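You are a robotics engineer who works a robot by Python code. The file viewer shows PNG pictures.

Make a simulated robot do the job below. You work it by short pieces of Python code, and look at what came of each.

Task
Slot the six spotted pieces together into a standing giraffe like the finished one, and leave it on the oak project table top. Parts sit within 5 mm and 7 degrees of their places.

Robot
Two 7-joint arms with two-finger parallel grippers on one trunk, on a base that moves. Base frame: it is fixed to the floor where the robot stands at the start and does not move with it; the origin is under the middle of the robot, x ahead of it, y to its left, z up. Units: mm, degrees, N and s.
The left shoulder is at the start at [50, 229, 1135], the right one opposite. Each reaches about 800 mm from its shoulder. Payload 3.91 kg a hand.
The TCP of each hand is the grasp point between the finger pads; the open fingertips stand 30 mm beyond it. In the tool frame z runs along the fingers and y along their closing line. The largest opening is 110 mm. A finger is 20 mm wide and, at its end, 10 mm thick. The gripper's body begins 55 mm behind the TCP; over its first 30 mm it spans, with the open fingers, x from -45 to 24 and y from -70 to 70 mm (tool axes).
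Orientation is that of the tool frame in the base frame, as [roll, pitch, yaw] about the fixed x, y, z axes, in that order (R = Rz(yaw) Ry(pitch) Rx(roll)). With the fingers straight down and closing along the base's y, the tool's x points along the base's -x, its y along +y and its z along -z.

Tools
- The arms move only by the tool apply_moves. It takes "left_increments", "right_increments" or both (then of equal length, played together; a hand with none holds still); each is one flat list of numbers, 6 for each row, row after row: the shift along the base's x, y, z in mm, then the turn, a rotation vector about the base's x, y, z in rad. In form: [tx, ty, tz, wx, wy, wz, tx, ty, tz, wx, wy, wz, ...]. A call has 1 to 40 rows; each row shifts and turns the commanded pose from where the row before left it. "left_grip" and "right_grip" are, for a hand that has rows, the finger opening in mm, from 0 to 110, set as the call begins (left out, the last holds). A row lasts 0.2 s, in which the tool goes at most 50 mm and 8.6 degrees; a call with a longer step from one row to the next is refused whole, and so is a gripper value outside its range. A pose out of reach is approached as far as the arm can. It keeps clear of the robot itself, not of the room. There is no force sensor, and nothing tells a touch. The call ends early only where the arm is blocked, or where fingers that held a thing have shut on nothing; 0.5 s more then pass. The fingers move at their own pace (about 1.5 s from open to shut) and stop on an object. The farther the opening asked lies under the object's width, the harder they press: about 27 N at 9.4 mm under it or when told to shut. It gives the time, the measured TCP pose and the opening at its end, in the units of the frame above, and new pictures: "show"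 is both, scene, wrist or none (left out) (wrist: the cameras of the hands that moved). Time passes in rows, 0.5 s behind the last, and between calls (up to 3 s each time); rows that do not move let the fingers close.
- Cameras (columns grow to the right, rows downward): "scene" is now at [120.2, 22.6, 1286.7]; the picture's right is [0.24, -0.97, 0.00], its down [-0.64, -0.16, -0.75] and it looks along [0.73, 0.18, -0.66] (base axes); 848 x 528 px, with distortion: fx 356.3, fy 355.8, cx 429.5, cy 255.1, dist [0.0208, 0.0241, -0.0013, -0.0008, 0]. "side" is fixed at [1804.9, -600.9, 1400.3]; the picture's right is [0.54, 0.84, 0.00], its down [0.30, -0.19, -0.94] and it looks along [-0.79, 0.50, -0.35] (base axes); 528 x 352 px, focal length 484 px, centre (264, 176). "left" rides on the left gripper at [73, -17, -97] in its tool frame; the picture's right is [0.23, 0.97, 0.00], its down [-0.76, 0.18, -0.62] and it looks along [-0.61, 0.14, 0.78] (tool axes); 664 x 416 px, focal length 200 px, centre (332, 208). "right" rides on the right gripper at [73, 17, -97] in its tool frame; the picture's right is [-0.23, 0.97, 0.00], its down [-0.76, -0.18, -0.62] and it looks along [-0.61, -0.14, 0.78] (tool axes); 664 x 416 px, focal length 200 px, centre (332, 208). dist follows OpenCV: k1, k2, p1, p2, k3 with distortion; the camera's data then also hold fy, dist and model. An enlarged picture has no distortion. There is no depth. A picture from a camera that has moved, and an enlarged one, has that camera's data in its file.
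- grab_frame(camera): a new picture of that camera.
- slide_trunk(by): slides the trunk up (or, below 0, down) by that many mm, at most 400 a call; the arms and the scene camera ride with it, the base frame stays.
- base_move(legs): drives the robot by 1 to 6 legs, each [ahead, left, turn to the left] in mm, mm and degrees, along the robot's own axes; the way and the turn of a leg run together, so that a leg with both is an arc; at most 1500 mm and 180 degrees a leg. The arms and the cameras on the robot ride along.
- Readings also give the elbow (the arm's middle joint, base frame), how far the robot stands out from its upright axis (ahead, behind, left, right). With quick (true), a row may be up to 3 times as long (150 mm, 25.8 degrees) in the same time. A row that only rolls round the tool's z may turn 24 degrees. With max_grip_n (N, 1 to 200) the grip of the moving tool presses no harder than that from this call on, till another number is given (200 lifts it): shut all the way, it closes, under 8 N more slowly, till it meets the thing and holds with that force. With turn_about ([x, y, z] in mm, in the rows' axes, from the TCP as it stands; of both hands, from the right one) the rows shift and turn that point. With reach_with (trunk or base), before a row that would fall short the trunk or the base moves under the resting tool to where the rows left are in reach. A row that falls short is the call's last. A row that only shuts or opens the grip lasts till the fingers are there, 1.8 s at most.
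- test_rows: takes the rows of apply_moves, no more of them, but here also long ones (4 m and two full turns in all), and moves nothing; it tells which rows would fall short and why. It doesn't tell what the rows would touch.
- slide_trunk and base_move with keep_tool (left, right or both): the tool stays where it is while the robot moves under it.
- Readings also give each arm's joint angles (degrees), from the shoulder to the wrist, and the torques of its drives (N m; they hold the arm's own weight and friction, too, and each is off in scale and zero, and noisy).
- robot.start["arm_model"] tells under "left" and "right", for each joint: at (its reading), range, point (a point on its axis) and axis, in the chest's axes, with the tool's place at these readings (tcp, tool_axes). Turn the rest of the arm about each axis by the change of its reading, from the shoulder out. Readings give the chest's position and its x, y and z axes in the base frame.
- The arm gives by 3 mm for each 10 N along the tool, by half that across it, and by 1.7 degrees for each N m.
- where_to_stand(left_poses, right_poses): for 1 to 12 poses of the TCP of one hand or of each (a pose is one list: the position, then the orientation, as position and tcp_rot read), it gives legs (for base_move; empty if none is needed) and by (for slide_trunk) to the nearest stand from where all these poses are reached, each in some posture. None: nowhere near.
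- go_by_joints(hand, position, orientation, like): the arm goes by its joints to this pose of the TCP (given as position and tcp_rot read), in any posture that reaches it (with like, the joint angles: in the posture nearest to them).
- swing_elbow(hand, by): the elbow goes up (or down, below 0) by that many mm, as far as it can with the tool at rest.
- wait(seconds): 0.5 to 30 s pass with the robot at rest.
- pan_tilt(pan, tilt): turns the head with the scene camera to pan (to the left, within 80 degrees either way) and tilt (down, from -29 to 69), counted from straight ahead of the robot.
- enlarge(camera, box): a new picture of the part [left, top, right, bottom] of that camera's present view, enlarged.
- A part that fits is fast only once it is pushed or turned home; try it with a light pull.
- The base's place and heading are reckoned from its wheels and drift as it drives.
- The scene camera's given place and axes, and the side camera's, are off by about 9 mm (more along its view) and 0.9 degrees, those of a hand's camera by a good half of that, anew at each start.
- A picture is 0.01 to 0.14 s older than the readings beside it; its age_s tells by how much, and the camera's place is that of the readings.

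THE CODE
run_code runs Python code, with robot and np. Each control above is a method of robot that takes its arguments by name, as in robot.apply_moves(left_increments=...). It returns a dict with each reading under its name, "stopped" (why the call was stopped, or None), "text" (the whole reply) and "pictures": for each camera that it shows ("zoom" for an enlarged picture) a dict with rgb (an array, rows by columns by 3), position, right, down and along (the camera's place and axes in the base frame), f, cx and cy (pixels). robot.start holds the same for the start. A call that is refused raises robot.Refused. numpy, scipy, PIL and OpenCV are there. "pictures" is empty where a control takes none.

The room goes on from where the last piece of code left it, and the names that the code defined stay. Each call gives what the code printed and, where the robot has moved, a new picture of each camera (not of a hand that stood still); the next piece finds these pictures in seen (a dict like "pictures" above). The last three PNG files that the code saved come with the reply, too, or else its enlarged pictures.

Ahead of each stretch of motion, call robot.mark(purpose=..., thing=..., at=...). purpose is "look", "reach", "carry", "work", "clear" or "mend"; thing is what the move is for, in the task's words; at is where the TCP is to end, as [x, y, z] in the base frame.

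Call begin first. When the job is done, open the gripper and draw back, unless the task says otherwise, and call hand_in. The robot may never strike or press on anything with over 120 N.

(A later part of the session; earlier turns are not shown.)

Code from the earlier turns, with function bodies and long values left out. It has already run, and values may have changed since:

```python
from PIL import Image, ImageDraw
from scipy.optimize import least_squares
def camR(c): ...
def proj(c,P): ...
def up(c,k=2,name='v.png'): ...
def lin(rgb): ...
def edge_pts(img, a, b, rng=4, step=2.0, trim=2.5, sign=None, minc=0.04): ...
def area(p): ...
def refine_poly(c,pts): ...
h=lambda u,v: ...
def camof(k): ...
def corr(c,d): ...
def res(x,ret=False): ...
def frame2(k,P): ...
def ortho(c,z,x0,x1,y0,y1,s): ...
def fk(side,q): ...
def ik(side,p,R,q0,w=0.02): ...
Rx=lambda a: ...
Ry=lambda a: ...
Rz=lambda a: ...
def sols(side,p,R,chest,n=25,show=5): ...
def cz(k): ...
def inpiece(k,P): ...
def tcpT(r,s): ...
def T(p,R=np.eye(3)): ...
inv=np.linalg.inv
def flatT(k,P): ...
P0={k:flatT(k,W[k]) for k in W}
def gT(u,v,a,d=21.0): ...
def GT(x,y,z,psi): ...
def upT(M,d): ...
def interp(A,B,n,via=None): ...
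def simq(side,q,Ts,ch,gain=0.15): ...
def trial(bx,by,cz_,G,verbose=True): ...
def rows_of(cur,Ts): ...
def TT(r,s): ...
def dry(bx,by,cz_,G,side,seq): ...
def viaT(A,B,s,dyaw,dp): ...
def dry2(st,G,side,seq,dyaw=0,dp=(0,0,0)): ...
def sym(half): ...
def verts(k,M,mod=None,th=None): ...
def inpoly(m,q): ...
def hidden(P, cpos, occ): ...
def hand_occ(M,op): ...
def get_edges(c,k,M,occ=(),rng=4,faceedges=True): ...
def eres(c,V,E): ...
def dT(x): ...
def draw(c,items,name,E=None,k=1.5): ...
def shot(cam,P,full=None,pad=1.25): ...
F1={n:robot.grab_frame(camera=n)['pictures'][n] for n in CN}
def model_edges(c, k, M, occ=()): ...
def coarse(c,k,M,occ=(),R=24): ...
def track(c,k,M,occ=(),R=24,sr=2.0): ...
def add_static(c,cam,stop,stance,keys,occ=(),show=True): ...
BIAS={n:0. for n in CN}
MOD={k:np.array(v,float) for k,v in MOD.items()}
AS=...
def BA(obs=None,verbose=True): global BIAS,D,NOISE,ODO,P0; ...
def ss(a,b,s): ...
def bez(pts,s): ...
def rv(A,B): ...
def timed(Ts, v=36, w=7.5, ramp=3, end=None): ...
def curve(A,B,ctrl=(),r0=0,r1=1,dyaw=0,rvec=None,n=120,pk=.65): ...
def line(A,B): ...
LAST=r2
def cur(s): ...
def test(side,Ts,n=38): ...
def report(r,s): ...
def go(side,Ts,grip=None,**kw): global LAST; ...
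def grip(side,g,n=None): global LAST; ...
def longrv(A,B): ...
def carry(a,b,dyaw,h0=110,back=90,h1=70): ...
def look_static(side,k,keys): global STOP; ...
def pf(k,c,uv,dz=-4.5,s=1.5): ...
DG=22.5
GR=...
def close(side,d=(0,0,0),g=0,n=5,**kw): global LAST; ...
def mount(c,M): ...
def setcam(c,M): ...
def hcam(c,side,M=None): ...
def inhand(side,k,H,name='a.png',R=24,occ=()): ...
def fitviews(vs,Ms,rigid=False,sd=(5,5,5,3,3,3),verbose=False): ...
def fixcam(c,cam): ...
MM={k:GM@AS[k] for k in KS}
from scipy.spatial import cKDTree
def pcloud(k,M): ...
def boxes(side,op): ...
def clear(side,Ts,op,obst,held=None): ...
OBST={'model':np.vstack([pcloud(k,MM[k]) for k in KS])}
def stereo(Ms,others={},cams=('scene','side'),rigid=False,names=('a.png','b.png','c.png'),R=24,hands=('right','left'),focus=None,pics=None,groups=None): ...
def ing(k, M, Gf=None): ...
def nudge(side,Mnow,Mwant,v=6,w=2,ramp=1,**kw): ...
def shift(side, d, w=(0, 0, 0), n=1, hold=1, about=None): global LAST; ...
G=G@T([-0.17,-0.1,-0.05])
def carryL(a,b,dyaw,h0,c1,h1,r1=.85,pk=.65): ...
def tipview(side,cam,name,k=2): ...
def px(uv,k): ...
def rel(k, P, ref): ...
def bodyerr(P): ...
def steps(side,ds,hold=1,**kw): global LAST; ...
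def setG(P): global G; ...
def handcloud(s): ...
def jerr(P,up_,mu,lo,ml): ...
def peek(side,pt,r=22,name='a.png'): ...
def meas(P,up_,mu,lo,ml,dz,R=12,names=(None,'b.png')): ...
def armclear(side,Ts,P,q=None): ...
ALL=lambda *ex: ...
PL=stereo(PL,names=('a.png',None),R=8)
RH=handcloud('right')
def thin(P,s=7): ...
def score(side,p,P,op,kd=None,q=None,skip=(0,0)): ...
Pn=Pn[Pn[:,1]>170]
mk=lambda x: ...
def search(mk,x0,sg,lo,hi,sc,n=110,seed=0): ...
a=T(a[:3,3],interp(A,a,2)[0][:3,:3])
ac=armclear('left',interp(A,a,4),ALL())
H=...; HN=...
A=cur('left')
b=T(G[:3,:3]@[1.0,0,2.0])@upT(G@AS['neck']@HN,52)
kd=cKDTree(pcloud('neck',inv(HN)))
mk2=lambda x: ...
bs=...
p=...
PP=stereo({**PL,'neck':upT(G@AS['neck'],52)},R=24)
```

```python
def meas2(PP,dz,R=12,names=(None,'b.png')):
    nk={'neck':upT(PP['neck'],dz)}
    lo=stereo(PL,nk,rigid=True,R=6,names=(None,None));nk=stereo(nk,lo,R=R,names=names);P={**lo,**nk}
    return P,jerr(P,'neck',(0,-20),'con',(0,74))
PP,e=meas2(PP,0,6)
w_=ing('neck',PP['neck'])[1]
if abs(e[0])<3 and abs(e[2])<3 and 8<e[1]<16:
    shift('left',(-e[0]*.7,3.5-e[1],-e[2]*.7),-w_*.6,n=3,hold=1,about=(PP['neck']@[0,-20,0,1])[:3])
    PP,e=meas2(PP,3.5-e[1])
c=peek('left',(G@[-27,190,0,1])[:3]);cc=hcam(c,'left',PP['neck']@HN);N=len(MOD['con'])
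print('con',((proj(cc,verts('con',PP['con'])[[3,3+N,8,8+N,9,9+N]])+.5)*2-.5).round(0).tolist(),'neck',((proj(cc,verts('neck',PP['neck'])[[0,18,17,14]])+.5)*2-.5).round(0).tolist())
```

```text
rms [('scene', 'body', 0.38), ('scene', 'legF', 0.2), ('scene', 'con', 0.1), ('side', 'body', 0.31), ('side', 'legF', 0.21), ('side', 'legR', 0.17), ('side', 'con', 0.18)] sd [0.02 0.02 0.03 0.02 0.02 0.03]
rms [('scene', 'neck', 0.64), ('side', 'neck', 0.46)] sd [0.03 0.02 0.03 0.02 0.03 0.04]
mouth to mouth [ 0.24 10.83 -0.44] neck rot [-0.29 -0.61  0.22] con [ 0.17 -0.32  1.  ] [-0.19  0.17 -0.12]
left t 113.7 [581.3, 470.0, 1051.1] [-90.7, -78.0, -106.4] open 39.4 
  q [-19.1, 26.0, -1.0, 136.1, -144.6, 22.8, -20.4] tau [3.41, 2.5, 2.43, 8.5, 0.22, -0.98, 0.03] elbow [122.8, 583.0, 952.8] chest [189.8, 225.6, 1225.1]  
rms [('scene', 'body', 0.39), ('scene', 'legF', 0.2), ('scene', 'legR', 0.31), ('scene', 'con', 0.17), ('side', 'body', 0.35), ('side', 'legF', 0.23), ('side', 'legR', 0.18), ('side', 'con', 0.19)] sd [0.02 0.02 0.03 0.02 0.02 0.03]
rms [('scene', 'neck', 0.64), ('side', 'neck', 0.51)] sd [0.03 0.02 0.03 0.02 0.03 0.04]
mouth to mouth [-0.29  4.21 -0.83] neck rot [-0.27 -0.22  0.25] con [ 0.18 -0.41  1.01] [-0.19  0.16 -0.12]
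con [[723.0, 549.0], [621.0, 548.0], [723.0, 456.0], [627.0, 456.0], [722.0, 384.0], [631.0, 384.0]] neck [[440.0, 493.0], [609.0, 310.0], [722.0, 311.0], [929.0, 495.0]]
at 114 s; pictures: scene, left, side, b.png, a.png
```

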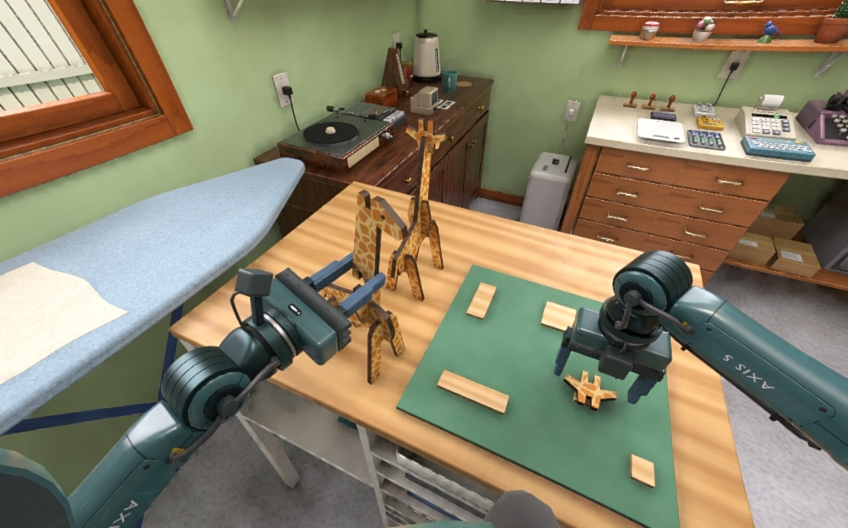

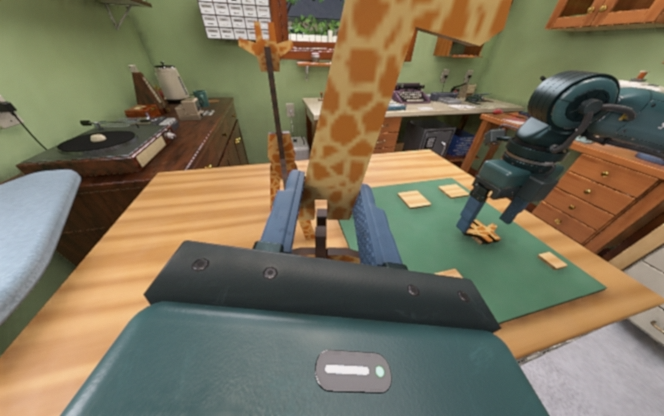

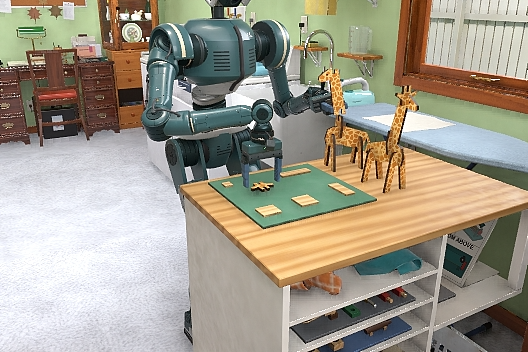

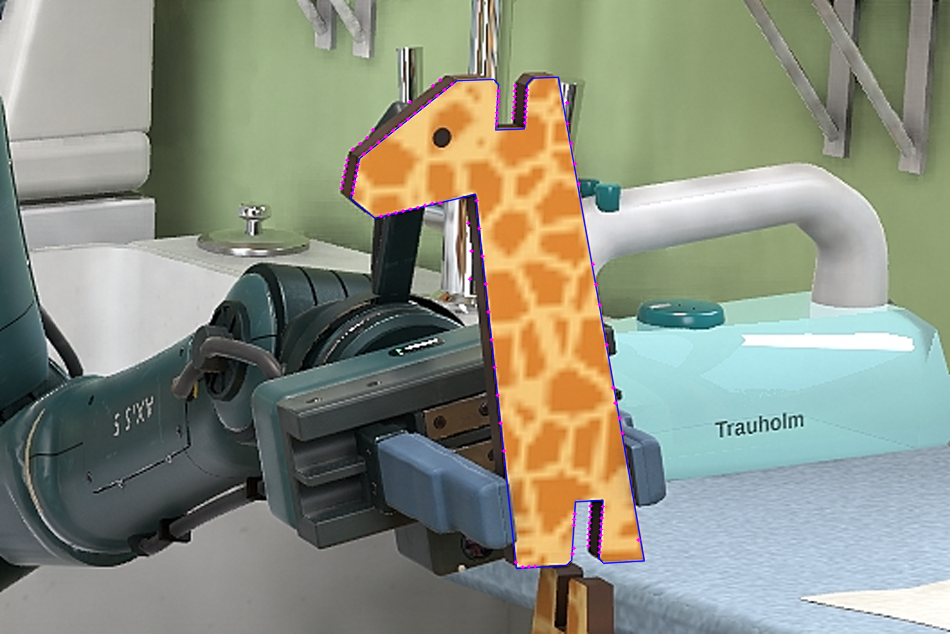

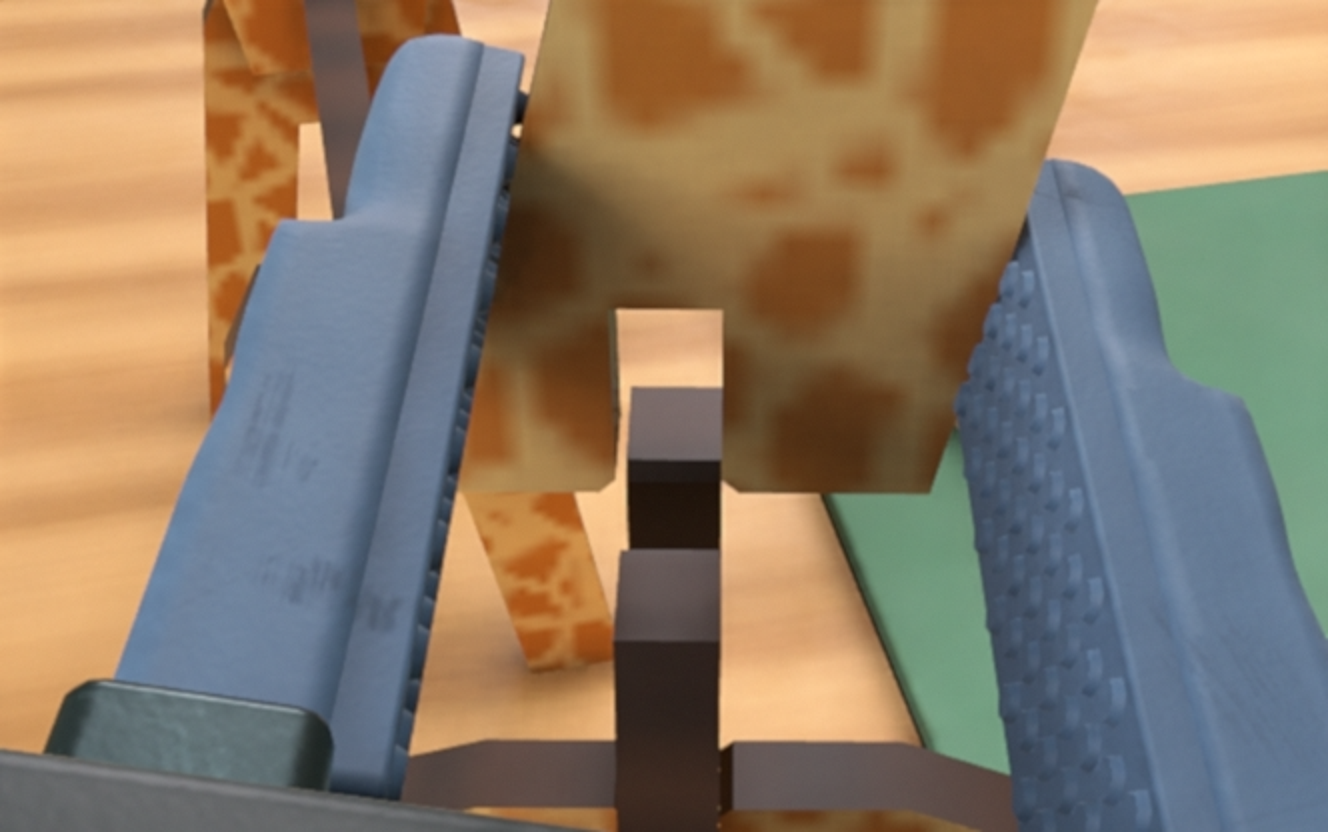

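```python
def rereg(groups):
    # groups: list of (poses, free?) ; side camera fixed
    oc=[o for s in('left','right') for o in hand_occ(cur(s),LAST[s+'_opening'])];allp=[(k,M) for g,_ in groups for k,M in g.items()];data=[]
    for gi,(g,free) in enumerate(groups):
        for cam in('scene','side'):
            raw=shot(cam,np.vstack([verts(k,M) for k,M in g.items()]),F1[cam],1.1);c=fixcam(raw,cam)
            for k,M in g.items():
                _,E,e=track(c,k,M,oc+[(MOD[j],4.9,Mj) for j,Mj in allp if Mj is not M],6)
                if len(E)>=10: data.append((gi,cam,c,k,E))
    Cs=[T(np.mean([verts(k,M).mean(0) for k,M in g.items()],0)) for g,_ in groups]
    def f(x):
        r=[]
        for gi,cam,c,k,E in data:
            cc=setcam(c,T(c['position'],camR(c))@dT(x[:6])) if cam=='scene' else c
            r.append((eres(cc,verts(k,Cs[gi]@dT(x[6+6*gi:12+6*gi])@inv(Cs[gi])@groups[gi][0][k]),E)-BIAS[cam])/.4)
        return np.concatenate(r+[x[:6]/[.7,.7,.7,.07,.07,.07]]+[x[6+6*i:12+6*i]/(3 if fr else .1) for i,(g,fr) in enumerate(groups)])
    s=least_squares(f,np.zeros(6+6*len(groups)),loss='soft_l1');print(s.x.reshape(-1,6),np.sqrt(np.mean(f(s.x*0)**2))*.4,np.sqrt(np.mean(s.fun**2))*.4)
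    NOISE['scene',1]=NOISE['scene',1]+s.x[:6]
rereg([({k:MM[k] for k in('legF','legR','body')},False),({k:MM[k] for k in('neck','ears','con')},True),({k:PP[k] for k in PL},True),({'neck':PP['neck']},True),({'ears':P0['ears']},False)])
PP,e=meas2(PP,0,6,(None,None))
cc=hcam(c,'left',PP['neck']@HN);print('con',((proj(cc,verts('con',PP['con'])[[3,3+N,8,8+N,9,9+N]])+.5)*2-.5).round(0).tolist())
Image.new('RGB',(8,8)).save('a.png')
```

```text
[[-0.13  0.04 -0.34  0.05  0.02 -0.  ]
 [ 0.06 -0.06 -0.03 -0.   -0.04  0.01]
 [ 0.08 -0.1   0.13  0.05  0.12  0.1 ]
 [ 0.18 -0.05  0.29 -0.05  0.03 -0.07]
 [ 0.07  0.01  0.35 -0.02  0.02  0.03]
 [ 0.01  0.03 -0.03 -0.   -0.06 -0.02]] 0.5543528920828987 0.21678753609256565
rms [('scene', 'body', 0.33), ('scene', 'legF', 0.16), ('scene', 'legR', 0.24), ('scene', 'con', 0.2), ('side', 'body', 0.29), ('side', 'legF', 0.16), ('side', 'legR', 0.15), ('side', 'con', 0.18)] sd [0.02 0.02 0.03 0.02 0.02 0.02]
rms [('scene', 'neck', 0.55), ('side', 'neck', 0.47)] sd [0.03 0.02 0.03 0.02 0.03 0.04]
mouth to mouth [-0.24  4.2  -0.65] neck rot [-0.31 -0.22  0.26] con [ 0.17 -0.11  0.85] [-0.2   0.09 -0.07]
con [[722.0, 547.0], [621.0, 547.0], [722.0, 455.0], [626.0, 454.0], [722.0, 383.0], [631.0, 382.0]]
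at 114 s; pictures: a.png
```

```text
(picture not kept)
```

```python
steps('left',[(0.2,-1.2,0.9),(0,-2,0)],hold=1)
PP,e=meas2(PP,-3.2,10,(None,None))
if abs(e[0])<0.9 and abs(e[2])<0.9:
    robot.mark(purpose='work',thing='spotted neck piece into the collar',at=(G@AS['neck']@HN)[:3,3].round(1).tolist())
    steps('left',[(-e[0]*.6,-1,-e[2]*.6),(0,-2,0),(0,-2.5,0),(0,-3.5,0),(0,-4,0),(0,-2.5,0)],hold=1)
    PP,e=meas2(PP,-15.5,12,(None,'b.png'))
c=peek('left',(G@[-27,185,0,1])[:3])
```

```text
left t 114.5 [580.1, 471.7, 1047.3] [-90.6, -78.0, -106.5] open 39.4 
  q [-19.7, 26.4, -1.0, 135.7, -144.4, 21.7, -20.7] tau [2.75, 3.59, 2.41, 7.9, 0.21, -1.04, 0.04] elbow [117.8, 586.2, 959.8] chest [189.7, 225.6, 1225.1]  
rms [('scene', 'body', 0.36), ('scene', 'legF', 0.19), ('scene', 'legR', 0.38), ('scene', 'con', 0.25), ('side', 'body', 0.34), ('side', 'legF', 0.18), ('side', 'legR', 0.17), ('side', 'con', 0.25)] sd [0.02 0.02 0.03 0.02 0.02 0.02]
rms [('scene', 'neck', 0.51), ('side', 'neck', 0.43)] sd [0.03 0.02 0.03 0.02 0.03 0.04]
mouth to mouth [-0.52  0.67  0.52] neck rot [-0.34 -0.22  0.28] con [0.14 0.08 0.78] [-0.24  0.07 -0.04]
left t 116.0 [580.8, 468.7, 1032.6] [-90.6, -78.0, -106.5] open 39.4 
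  q [-20.6, 26.6, -2.5, 133.7, -144.2, 18.5, -22.2] tau [1.86, 3.23, 2.31, 7.83, 0.27, -1.09, 0.12] elbow [116.3, 588.7, 959.5] chest [189.7, 225.7, 1225.1]  
rms [('scene', 'body', 0.4), ('scene', 'legF', 0.18), ('scene', 'legR', 0.35), ('scene', 'con', 0.48), ('side', 'body', 0.32), ('side', 'legF', 0.2), ('side', 'legR', 0.16), ('side', 'con', 0.21)] sd [0.03 0.02 0.03 0.02 0.02 0.03]
rms [('scene', 'neck', 0.56), ('side', 'neck', 0.43)] sd [0.04 0.02 0.03 0.02 0.04 0.04]
mouth to mouth [  1.12 -14.04   0.27] neck rot [-0.44 -0.18  0.29] con [0.09 0.02 0.76] [-0.24  0.1   0.03]
at 116 s; pictures: scene, left, side, b.png, a.png
```

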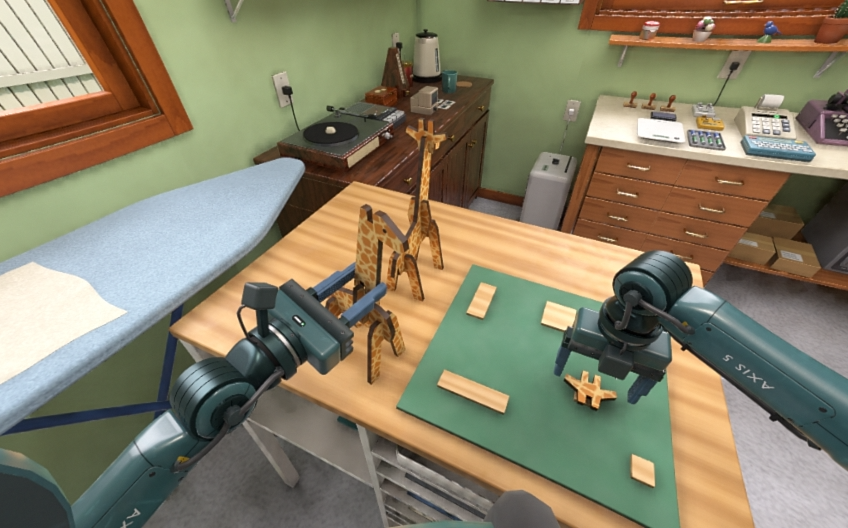

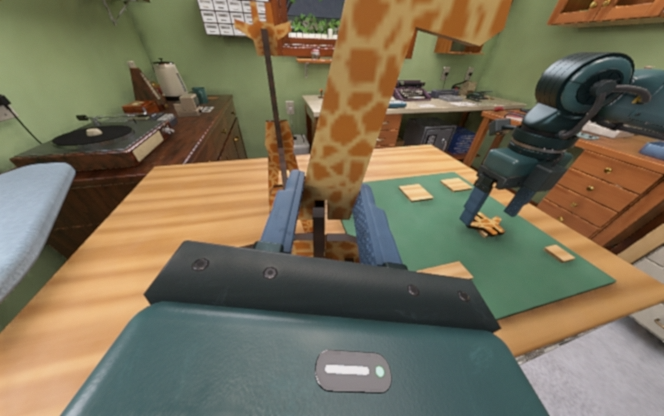

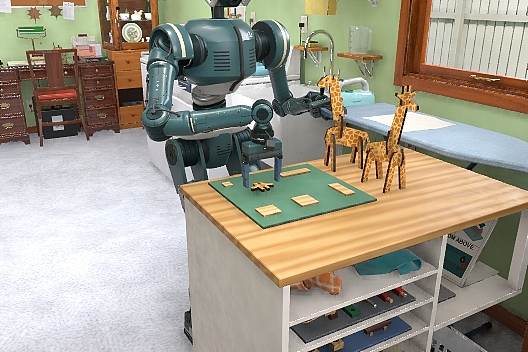

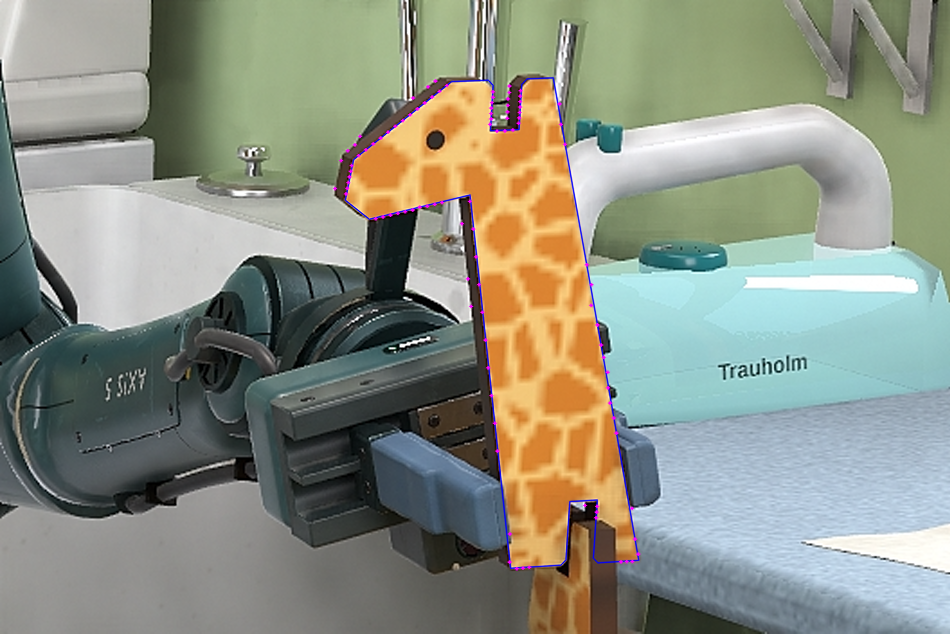

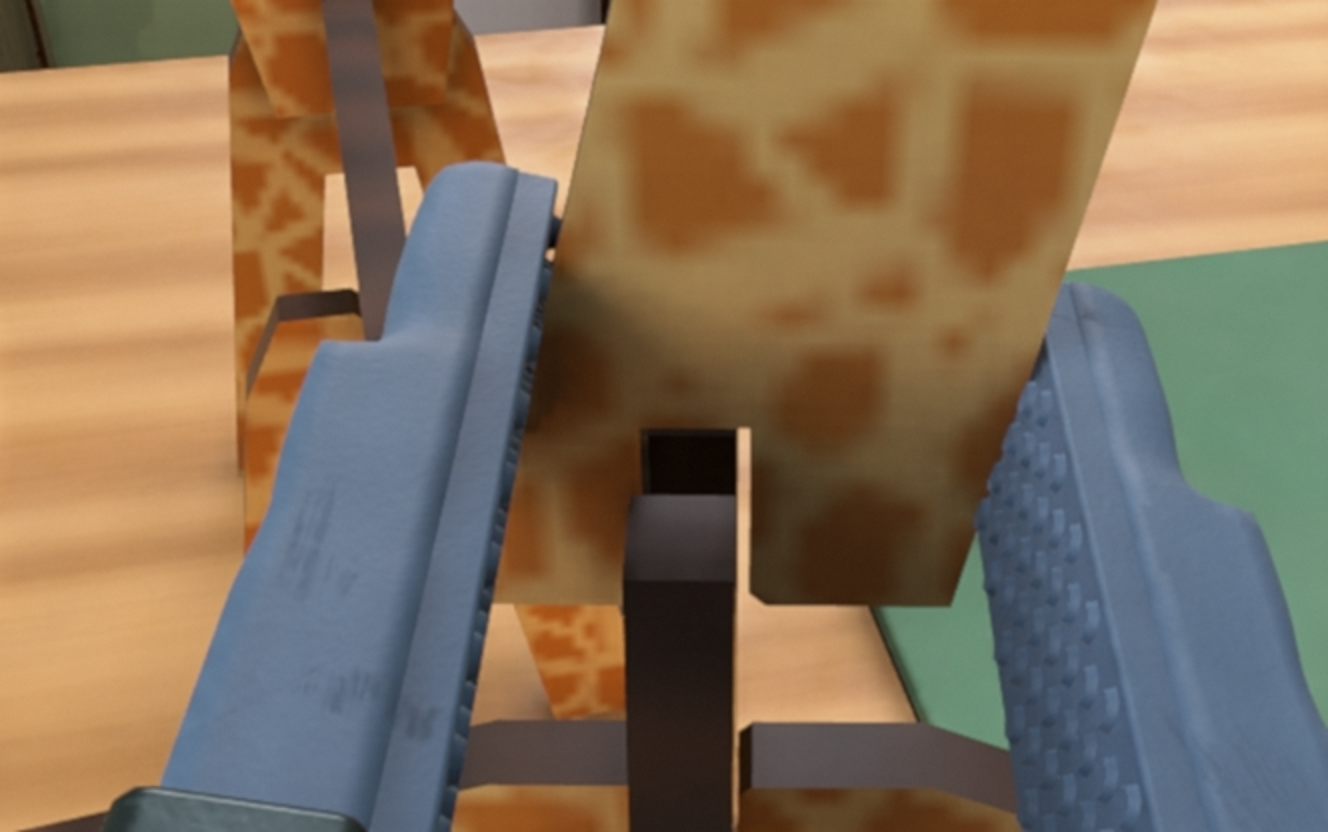

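```python
steps('left',[(-1.0,-1.2,-0.1),(0,-1.3,0)],hold=1)
PP,e=meas2(PP,-2.5,10,(None,'b.png'))
if abs(e[0])<0.8 and abs(e[2])<0.8:
    steps('left',[(-e[0]*.6,-1,0),(0,-1,0),(0,-1.2,0),(0,-1.5,0),(0,-2,0)],hold=1)
    PP,e=meas2(PP,-6.2,16,(None,'b.png'))
```

```text
left t 116.7 [582.1, 469.3, 1030.3] [-90.6, -78.0, -106.5] open 39.4 
  q [-20.8, 26.8, -2.6, 133.4, -144.1, 18.0, -22.3] tau [3.12, 2.69, 2.33, 8.05, 0.06, -1.05, 0.07] elbow [114.2, 584.9, 959.3] chest [189.8, 225.7, 1225.1]  
rms [('scene', 'body', 0.36), ('scene', 'legF', 0.19), ('scene', 'legR', 0.31), ('scene', 'con', 0.79), ('side', 'body', 0.31), ('side', 'legF', 0.18), ('side', 'legR', 0.15), ('side', 'con', 0.22)] sd [0.03 0.02 0.03 0.02 0.02 0.03]
rms [('scene', 'neck', 0.57), ('side', 'neck', 0.36)] sd [0.04 0.02 0.03 0.03 0.04 0.04]
mouth to mouth [  0.46 -15.99   0.8 ] neck rot [-0.43 -0.2   0.33] con [0.1  0.01 0.74] [-0.23  0.09  0.03]
at 117 s; pictures: scene, side, b.png
```

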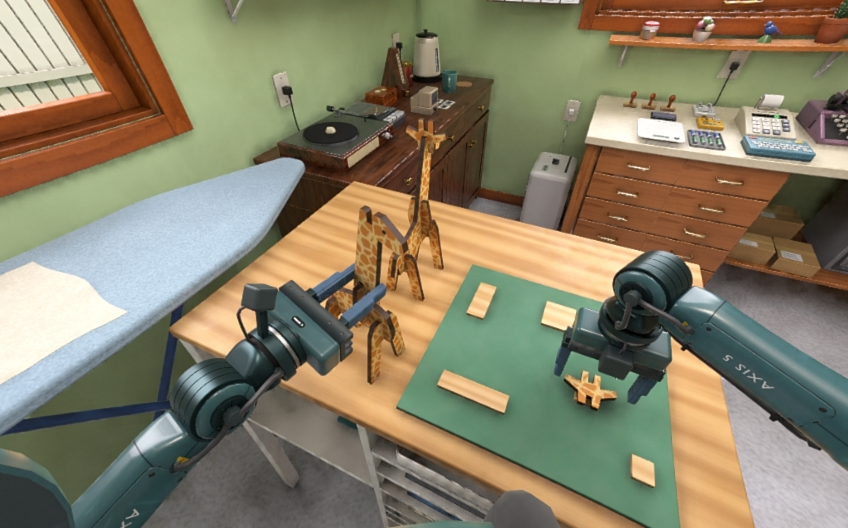

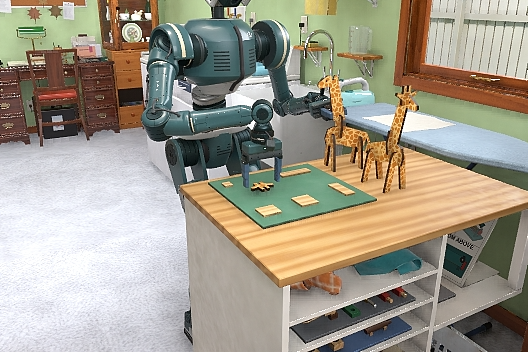

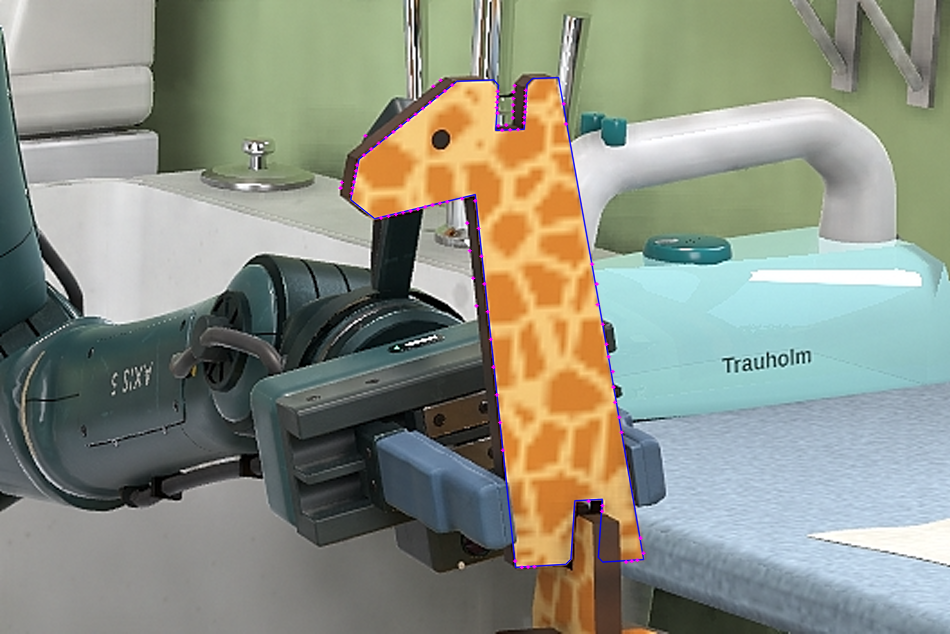

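```python
steps('left',[(-0.4,-0.8,-0.55),(0,-1,0),(0,-1.2,0),(0,-1.5,0),(0,-1.5,0),(0,-2,0)],hold=1)
PP,e=meas2(PP,-7,18,(None,'b.png'))
```

```text
left t 118.3 [582.7, 471.3, 1022.3] [-90.6, -78.0, -106.5] open 39.4 
  q [-21.1, 27.5, -3.3, 131.9, -143.5, 15.9, -23.0] tau [2.52, 3.39, 2.23, 8.05, 0.17, -1.09, 0.0] elbow [110.1, 589.1, 960.4] chest [189.8, 225.7, 1225.1]  
rms [('scene', 'body', 0.36), ('scene', 'legF', 0.14), ('scene', 'legR', 0.6), ('scene', 'con', 0.91), ('side', 'body', 0.25), ('side', 'legF', 0.24), ('side', 'legR', 0.14), ('side', 'con', 0.48)] sd [0.03 0.02 0.04 0.02 0.02 0.03]
rms [('scene', 'neck', 0.61), ('side', 'neck', 0.48)] sd [0.04 0.02 0.03 0.03 0.04 0.04]
mouth to mouth [ -0.14 -25.19  -0.09] neck rot [-0.4  -0.18  0.32] con [-0.38  0.1   0.75] [-0.26  0.09  0.23]
at 118 s; pictures: scene, left, side, b.png
```

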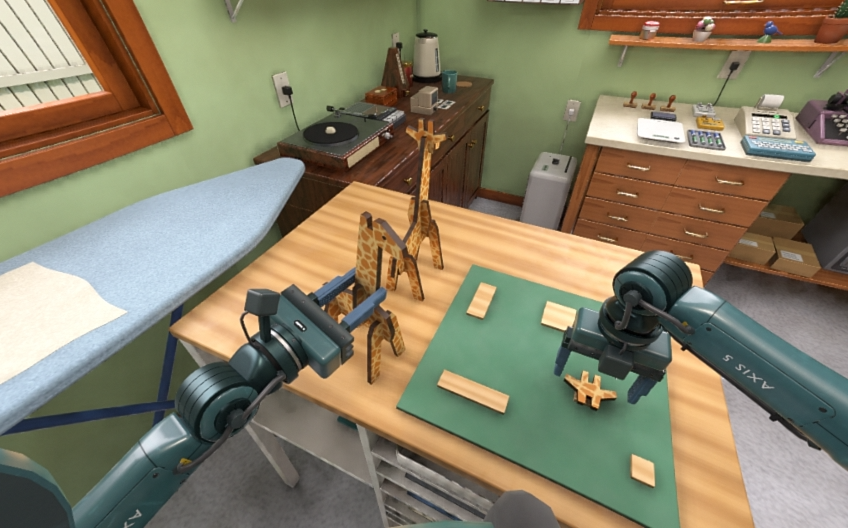

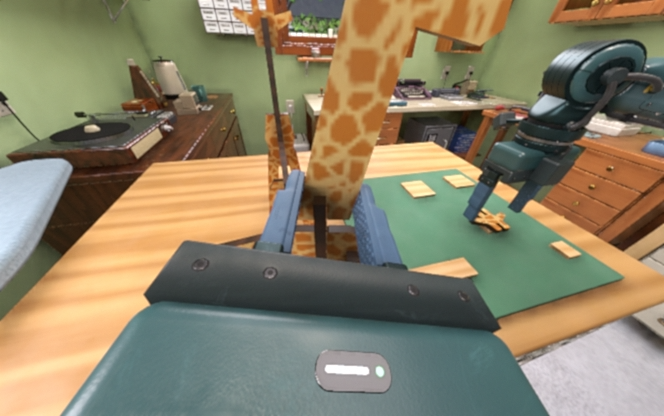

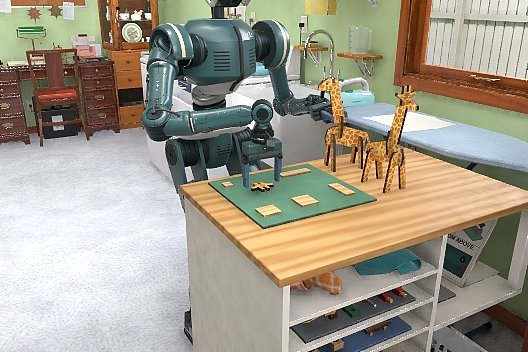

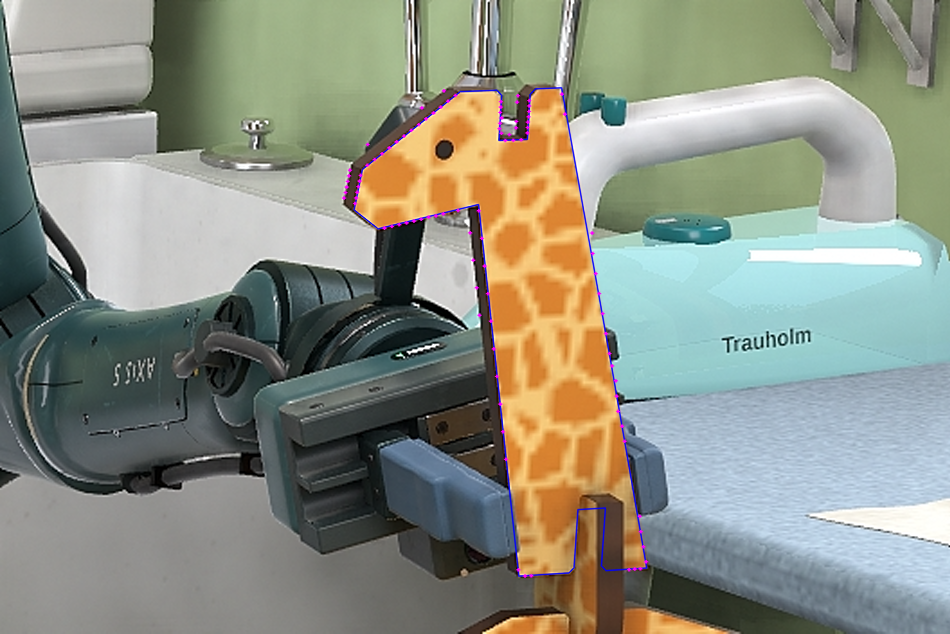

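```python
steps('left',[(0.3,-3,0),(0,-4,0),(0,-4,0),(0,-3,0),(0,-3,0),(0,0,0),(0,0,0),(0,3,0)],hold=1)
PP,e=meas2(PP,-12.8,12,(None,'b.png'))
if e[1]<-37:
    He=inhand('right','ears',inv(P0['ears'])@cur('right'),None)
    GR['ears']=gT(0,32,90,DG);A=cur('right');a=A@inv(He)@GR['ears']
    robot.mark(purpose='reach',thing='spotted ears piece',at=a[:3,3].round(1).tolist())
    go('right',curve(A,upT(a,0.5),[a[:3,3]+[0,0,12]]),v=14,ramp=1)
    H=inhand('right','ears',GR['ears'],'a.png')
    if np.linalg.norm(H[:2,3]-GR['ears'][:2,3])<3.5 and 20<H[2,3]<25:
        A=cur('right');close('right',0.8*((A@inv(H)@GR['ears'])[:3,3]-A[:3,3]))
        HE=inhand('right','ears',GR['ears'],'a.png')
```

```text
left t 120.2 [582.7, 470.5, 1010.4] [-89.7, -77.9, -107.4] open 39.4 
  q [-21.7, 27.4, -4.3, 129.8, -140.5, 13.1, -27.1] tau [1.61, 2.75, 1.99, 6.63, 0.23, -0.36, 0.08] elbow [107.1, 588.0, 956.5] chest [189.6, 225.6, 1225.0]  
rms [('scene', 'body', 0.49), ('scene', 'legF', 0.21), ('scene', 'con', 0.11), ('side', 'body', 0.26), ('side', 'legF', 0.23), ('side', 'legR', 0.18), ('side', 'con', 0.24)] sd [0.03 0.02 0.04 0.02 0.02 0.03]
rms [('scene', 'neck', 0.64), ('side', 'neck', 0.43)] sd [0.04 0.02 0.04 0.03 0.04 0.04]
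mouth to mouth [  0.13 -38.29   0.18] neck rot [-0.23 -0.2   0.17] con [-0.25  0.17  0.53] [-0.35 -0.04  0.18]
in hand ears 239 0.14 [ 1.65 33.08 44.45] rot vs plan [-0.08 -0.21 -0.01]
right t 121.2 [661.8, 126.0, 880.0] [179.8, 0.1, -3.9] open 94.4 
  q [47.2, 31.8, -59.1, 94.7, -125.0, 96.9, 61.7] tau [11.67, 2.78, 5.63, 2.52, -0.02, -0.24, -0.15] elbow [490.4, -117.7, 1049.2] chest [189.5, 225.5, 1225.1]  
in hand ears 226 0.14 [-1.89 31.14 23.51] rot vs plan [-0.1  -0.17 -0.01]
right t 122.4 [663.2, 124.4, 879.7] [179.9, 0.1, -3.9] open 74.7 
  q [47.1, 32.0, -59.0, 94.8, -125.0, 96.8, 61.6] tau [12.13, 2.23, 5.39, 2.87, 0.03, -0.08, -0.15] elbow [489.0, -118.5, 1047.9] chest [189.5, 225.5, 1225.1]  
in hand ears 206 0.14 [-0.39 31.76 22.76] rot vs plan [-0.04 -0.33 -0.02]
at 122 s; pictures: scene, right, left, side, b.png, a.png
```

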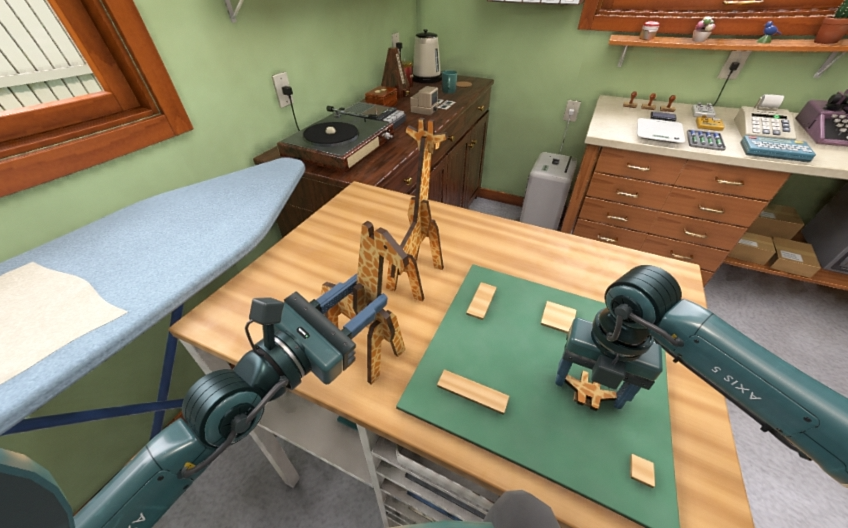

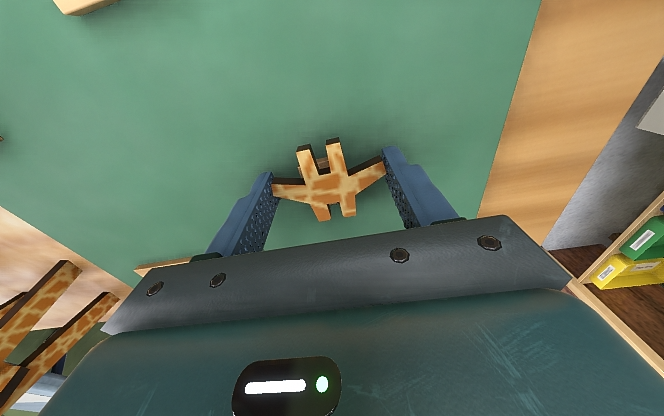

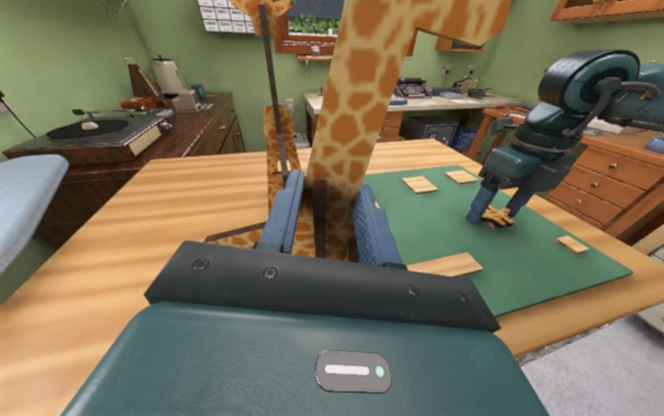

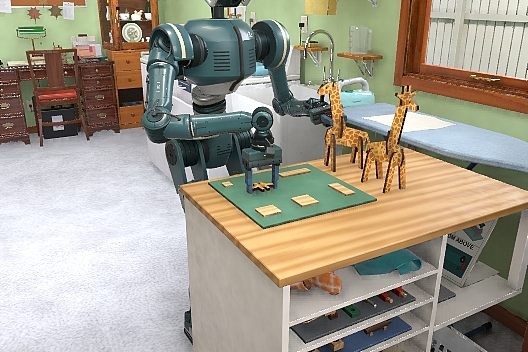

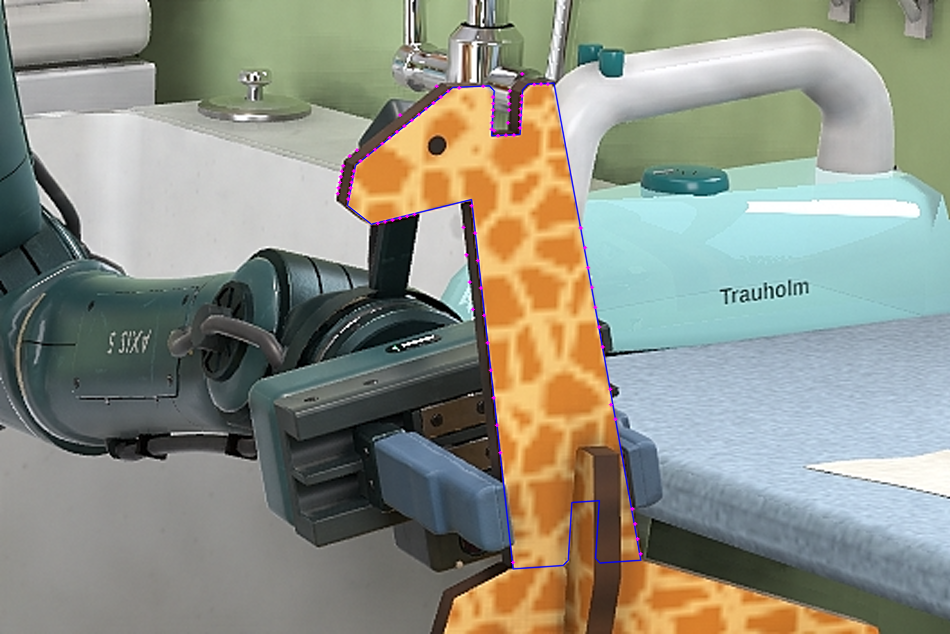

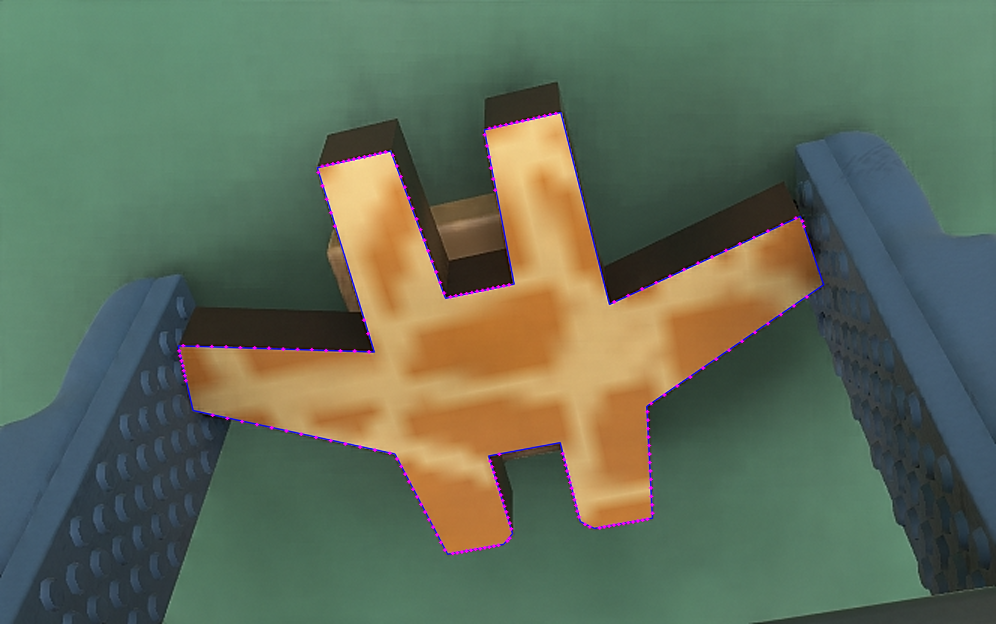

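```python
PL=dict(PP)
for k in PL: OBST[k]=pcloud(k,PL[k])
del OBST['flat ears'];LH=handcloud('left')
A=cur('right');tgt=PL['neck']@inv(AS['neck'])@AS['ears'];b=T(G[:3,:3]@[-1,0,1.5])@upT(tgt@HE,42);kd=cKDTree(pcloud('ears',inv(HE)))
Pa=thin(np.vstack([ALL(),LH]),6);ok=False
for dy in (14,22,30,6):
    p=carry(A,b,dy,260,70,70);t=test('right',p+line(b,upT(b,-46))+line(upT(b,-42),upT(b,-30)@T([0,0,-100])));s=score('right',p,Pa,75,kd,skip=(0,2));print(dy,t,s)
    if 'every' in t and s[1] and s[1][2]>4: ok=True;break
print([clear('right',[M],75,{'F':Pa},kd)['F'][:2] for M in p[::8]],clear('right',[upT(b,-42)],96,{'n':OBST['neck'],'l':LH}))
if ok and s[1][0]>18:
    robot.mark(purpose='carry',thing='spotted ears piece',at=(tgt@HE)[:3,3].round(1).tolist())
    go('right',p,v=30,w=6.5,end=4)
    PP['ears']=upT(tgt,42);PP,e=meas(PP,'ears',(0,0),'neck',(33.65,130),0,R=24,names=('a.png','b.png'))
    c=peek('right',(tgt@[0,40,0,1])[:3],name='c.png')
```

```text
14 every row is in reach (np.float64(56.49949014962439), (27.7, 129, np.float64(13.4), 7, 506, array([  45.,   11.,  -54.,  116., -149.,   38.,   19.])))
[(216.7, 'wrist'), (205.3, 'palm'), (189.9, 'palm'), (179.9, 'palm'), (168.9, 'palm'), (158.8, 'F-'), (130.9, 'f-'), (109.0, 'f-'), (95.5, 'f-'), (86.1, 'f-'), (70.2, 'held'), (57.0, 'held'), (44.7, 'held'), (33.2, 'held'), (25.4, 'held'), (14.0, 'held')] {'n': (26.8, 'box', 0), 'l': (46.6, 'F-', 0), 'hand over table': np.float64(250.1)}
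right t 128.0 [591.8, 419.9, 1178.1] [-142.8, -89.6, 35.2] open 74.7 
  q [46.6, 11.8, -55.5, 115.7, -149.3, 36.8, 20.2] tau [10.92, -1.81, 4.92, 3.37, -0.18, -0.96, -0.08] elbow [501.1, -14.2, 1024.2] chest [187.6, 225.3, 1224.4]  
rms [('scene', 'ears', 0.51), ('side', 'neck', 0.46), ('side', 'ears', 0.2)] sd [2.95 2.55 0.8  0.66 0.86 0.41 0.06 0.04 0.05 0.09 0.09 0.11]
mouth to mouth [-2.43 10.03  1.66] ears rot [-0.04 -0.26  0.35] neck [ 0.29  0.66 -1.8 ] [-0.65  0.4  -0.08]
at 128 s; pictures: scene, right, side, a.png, b.png, c.png
```

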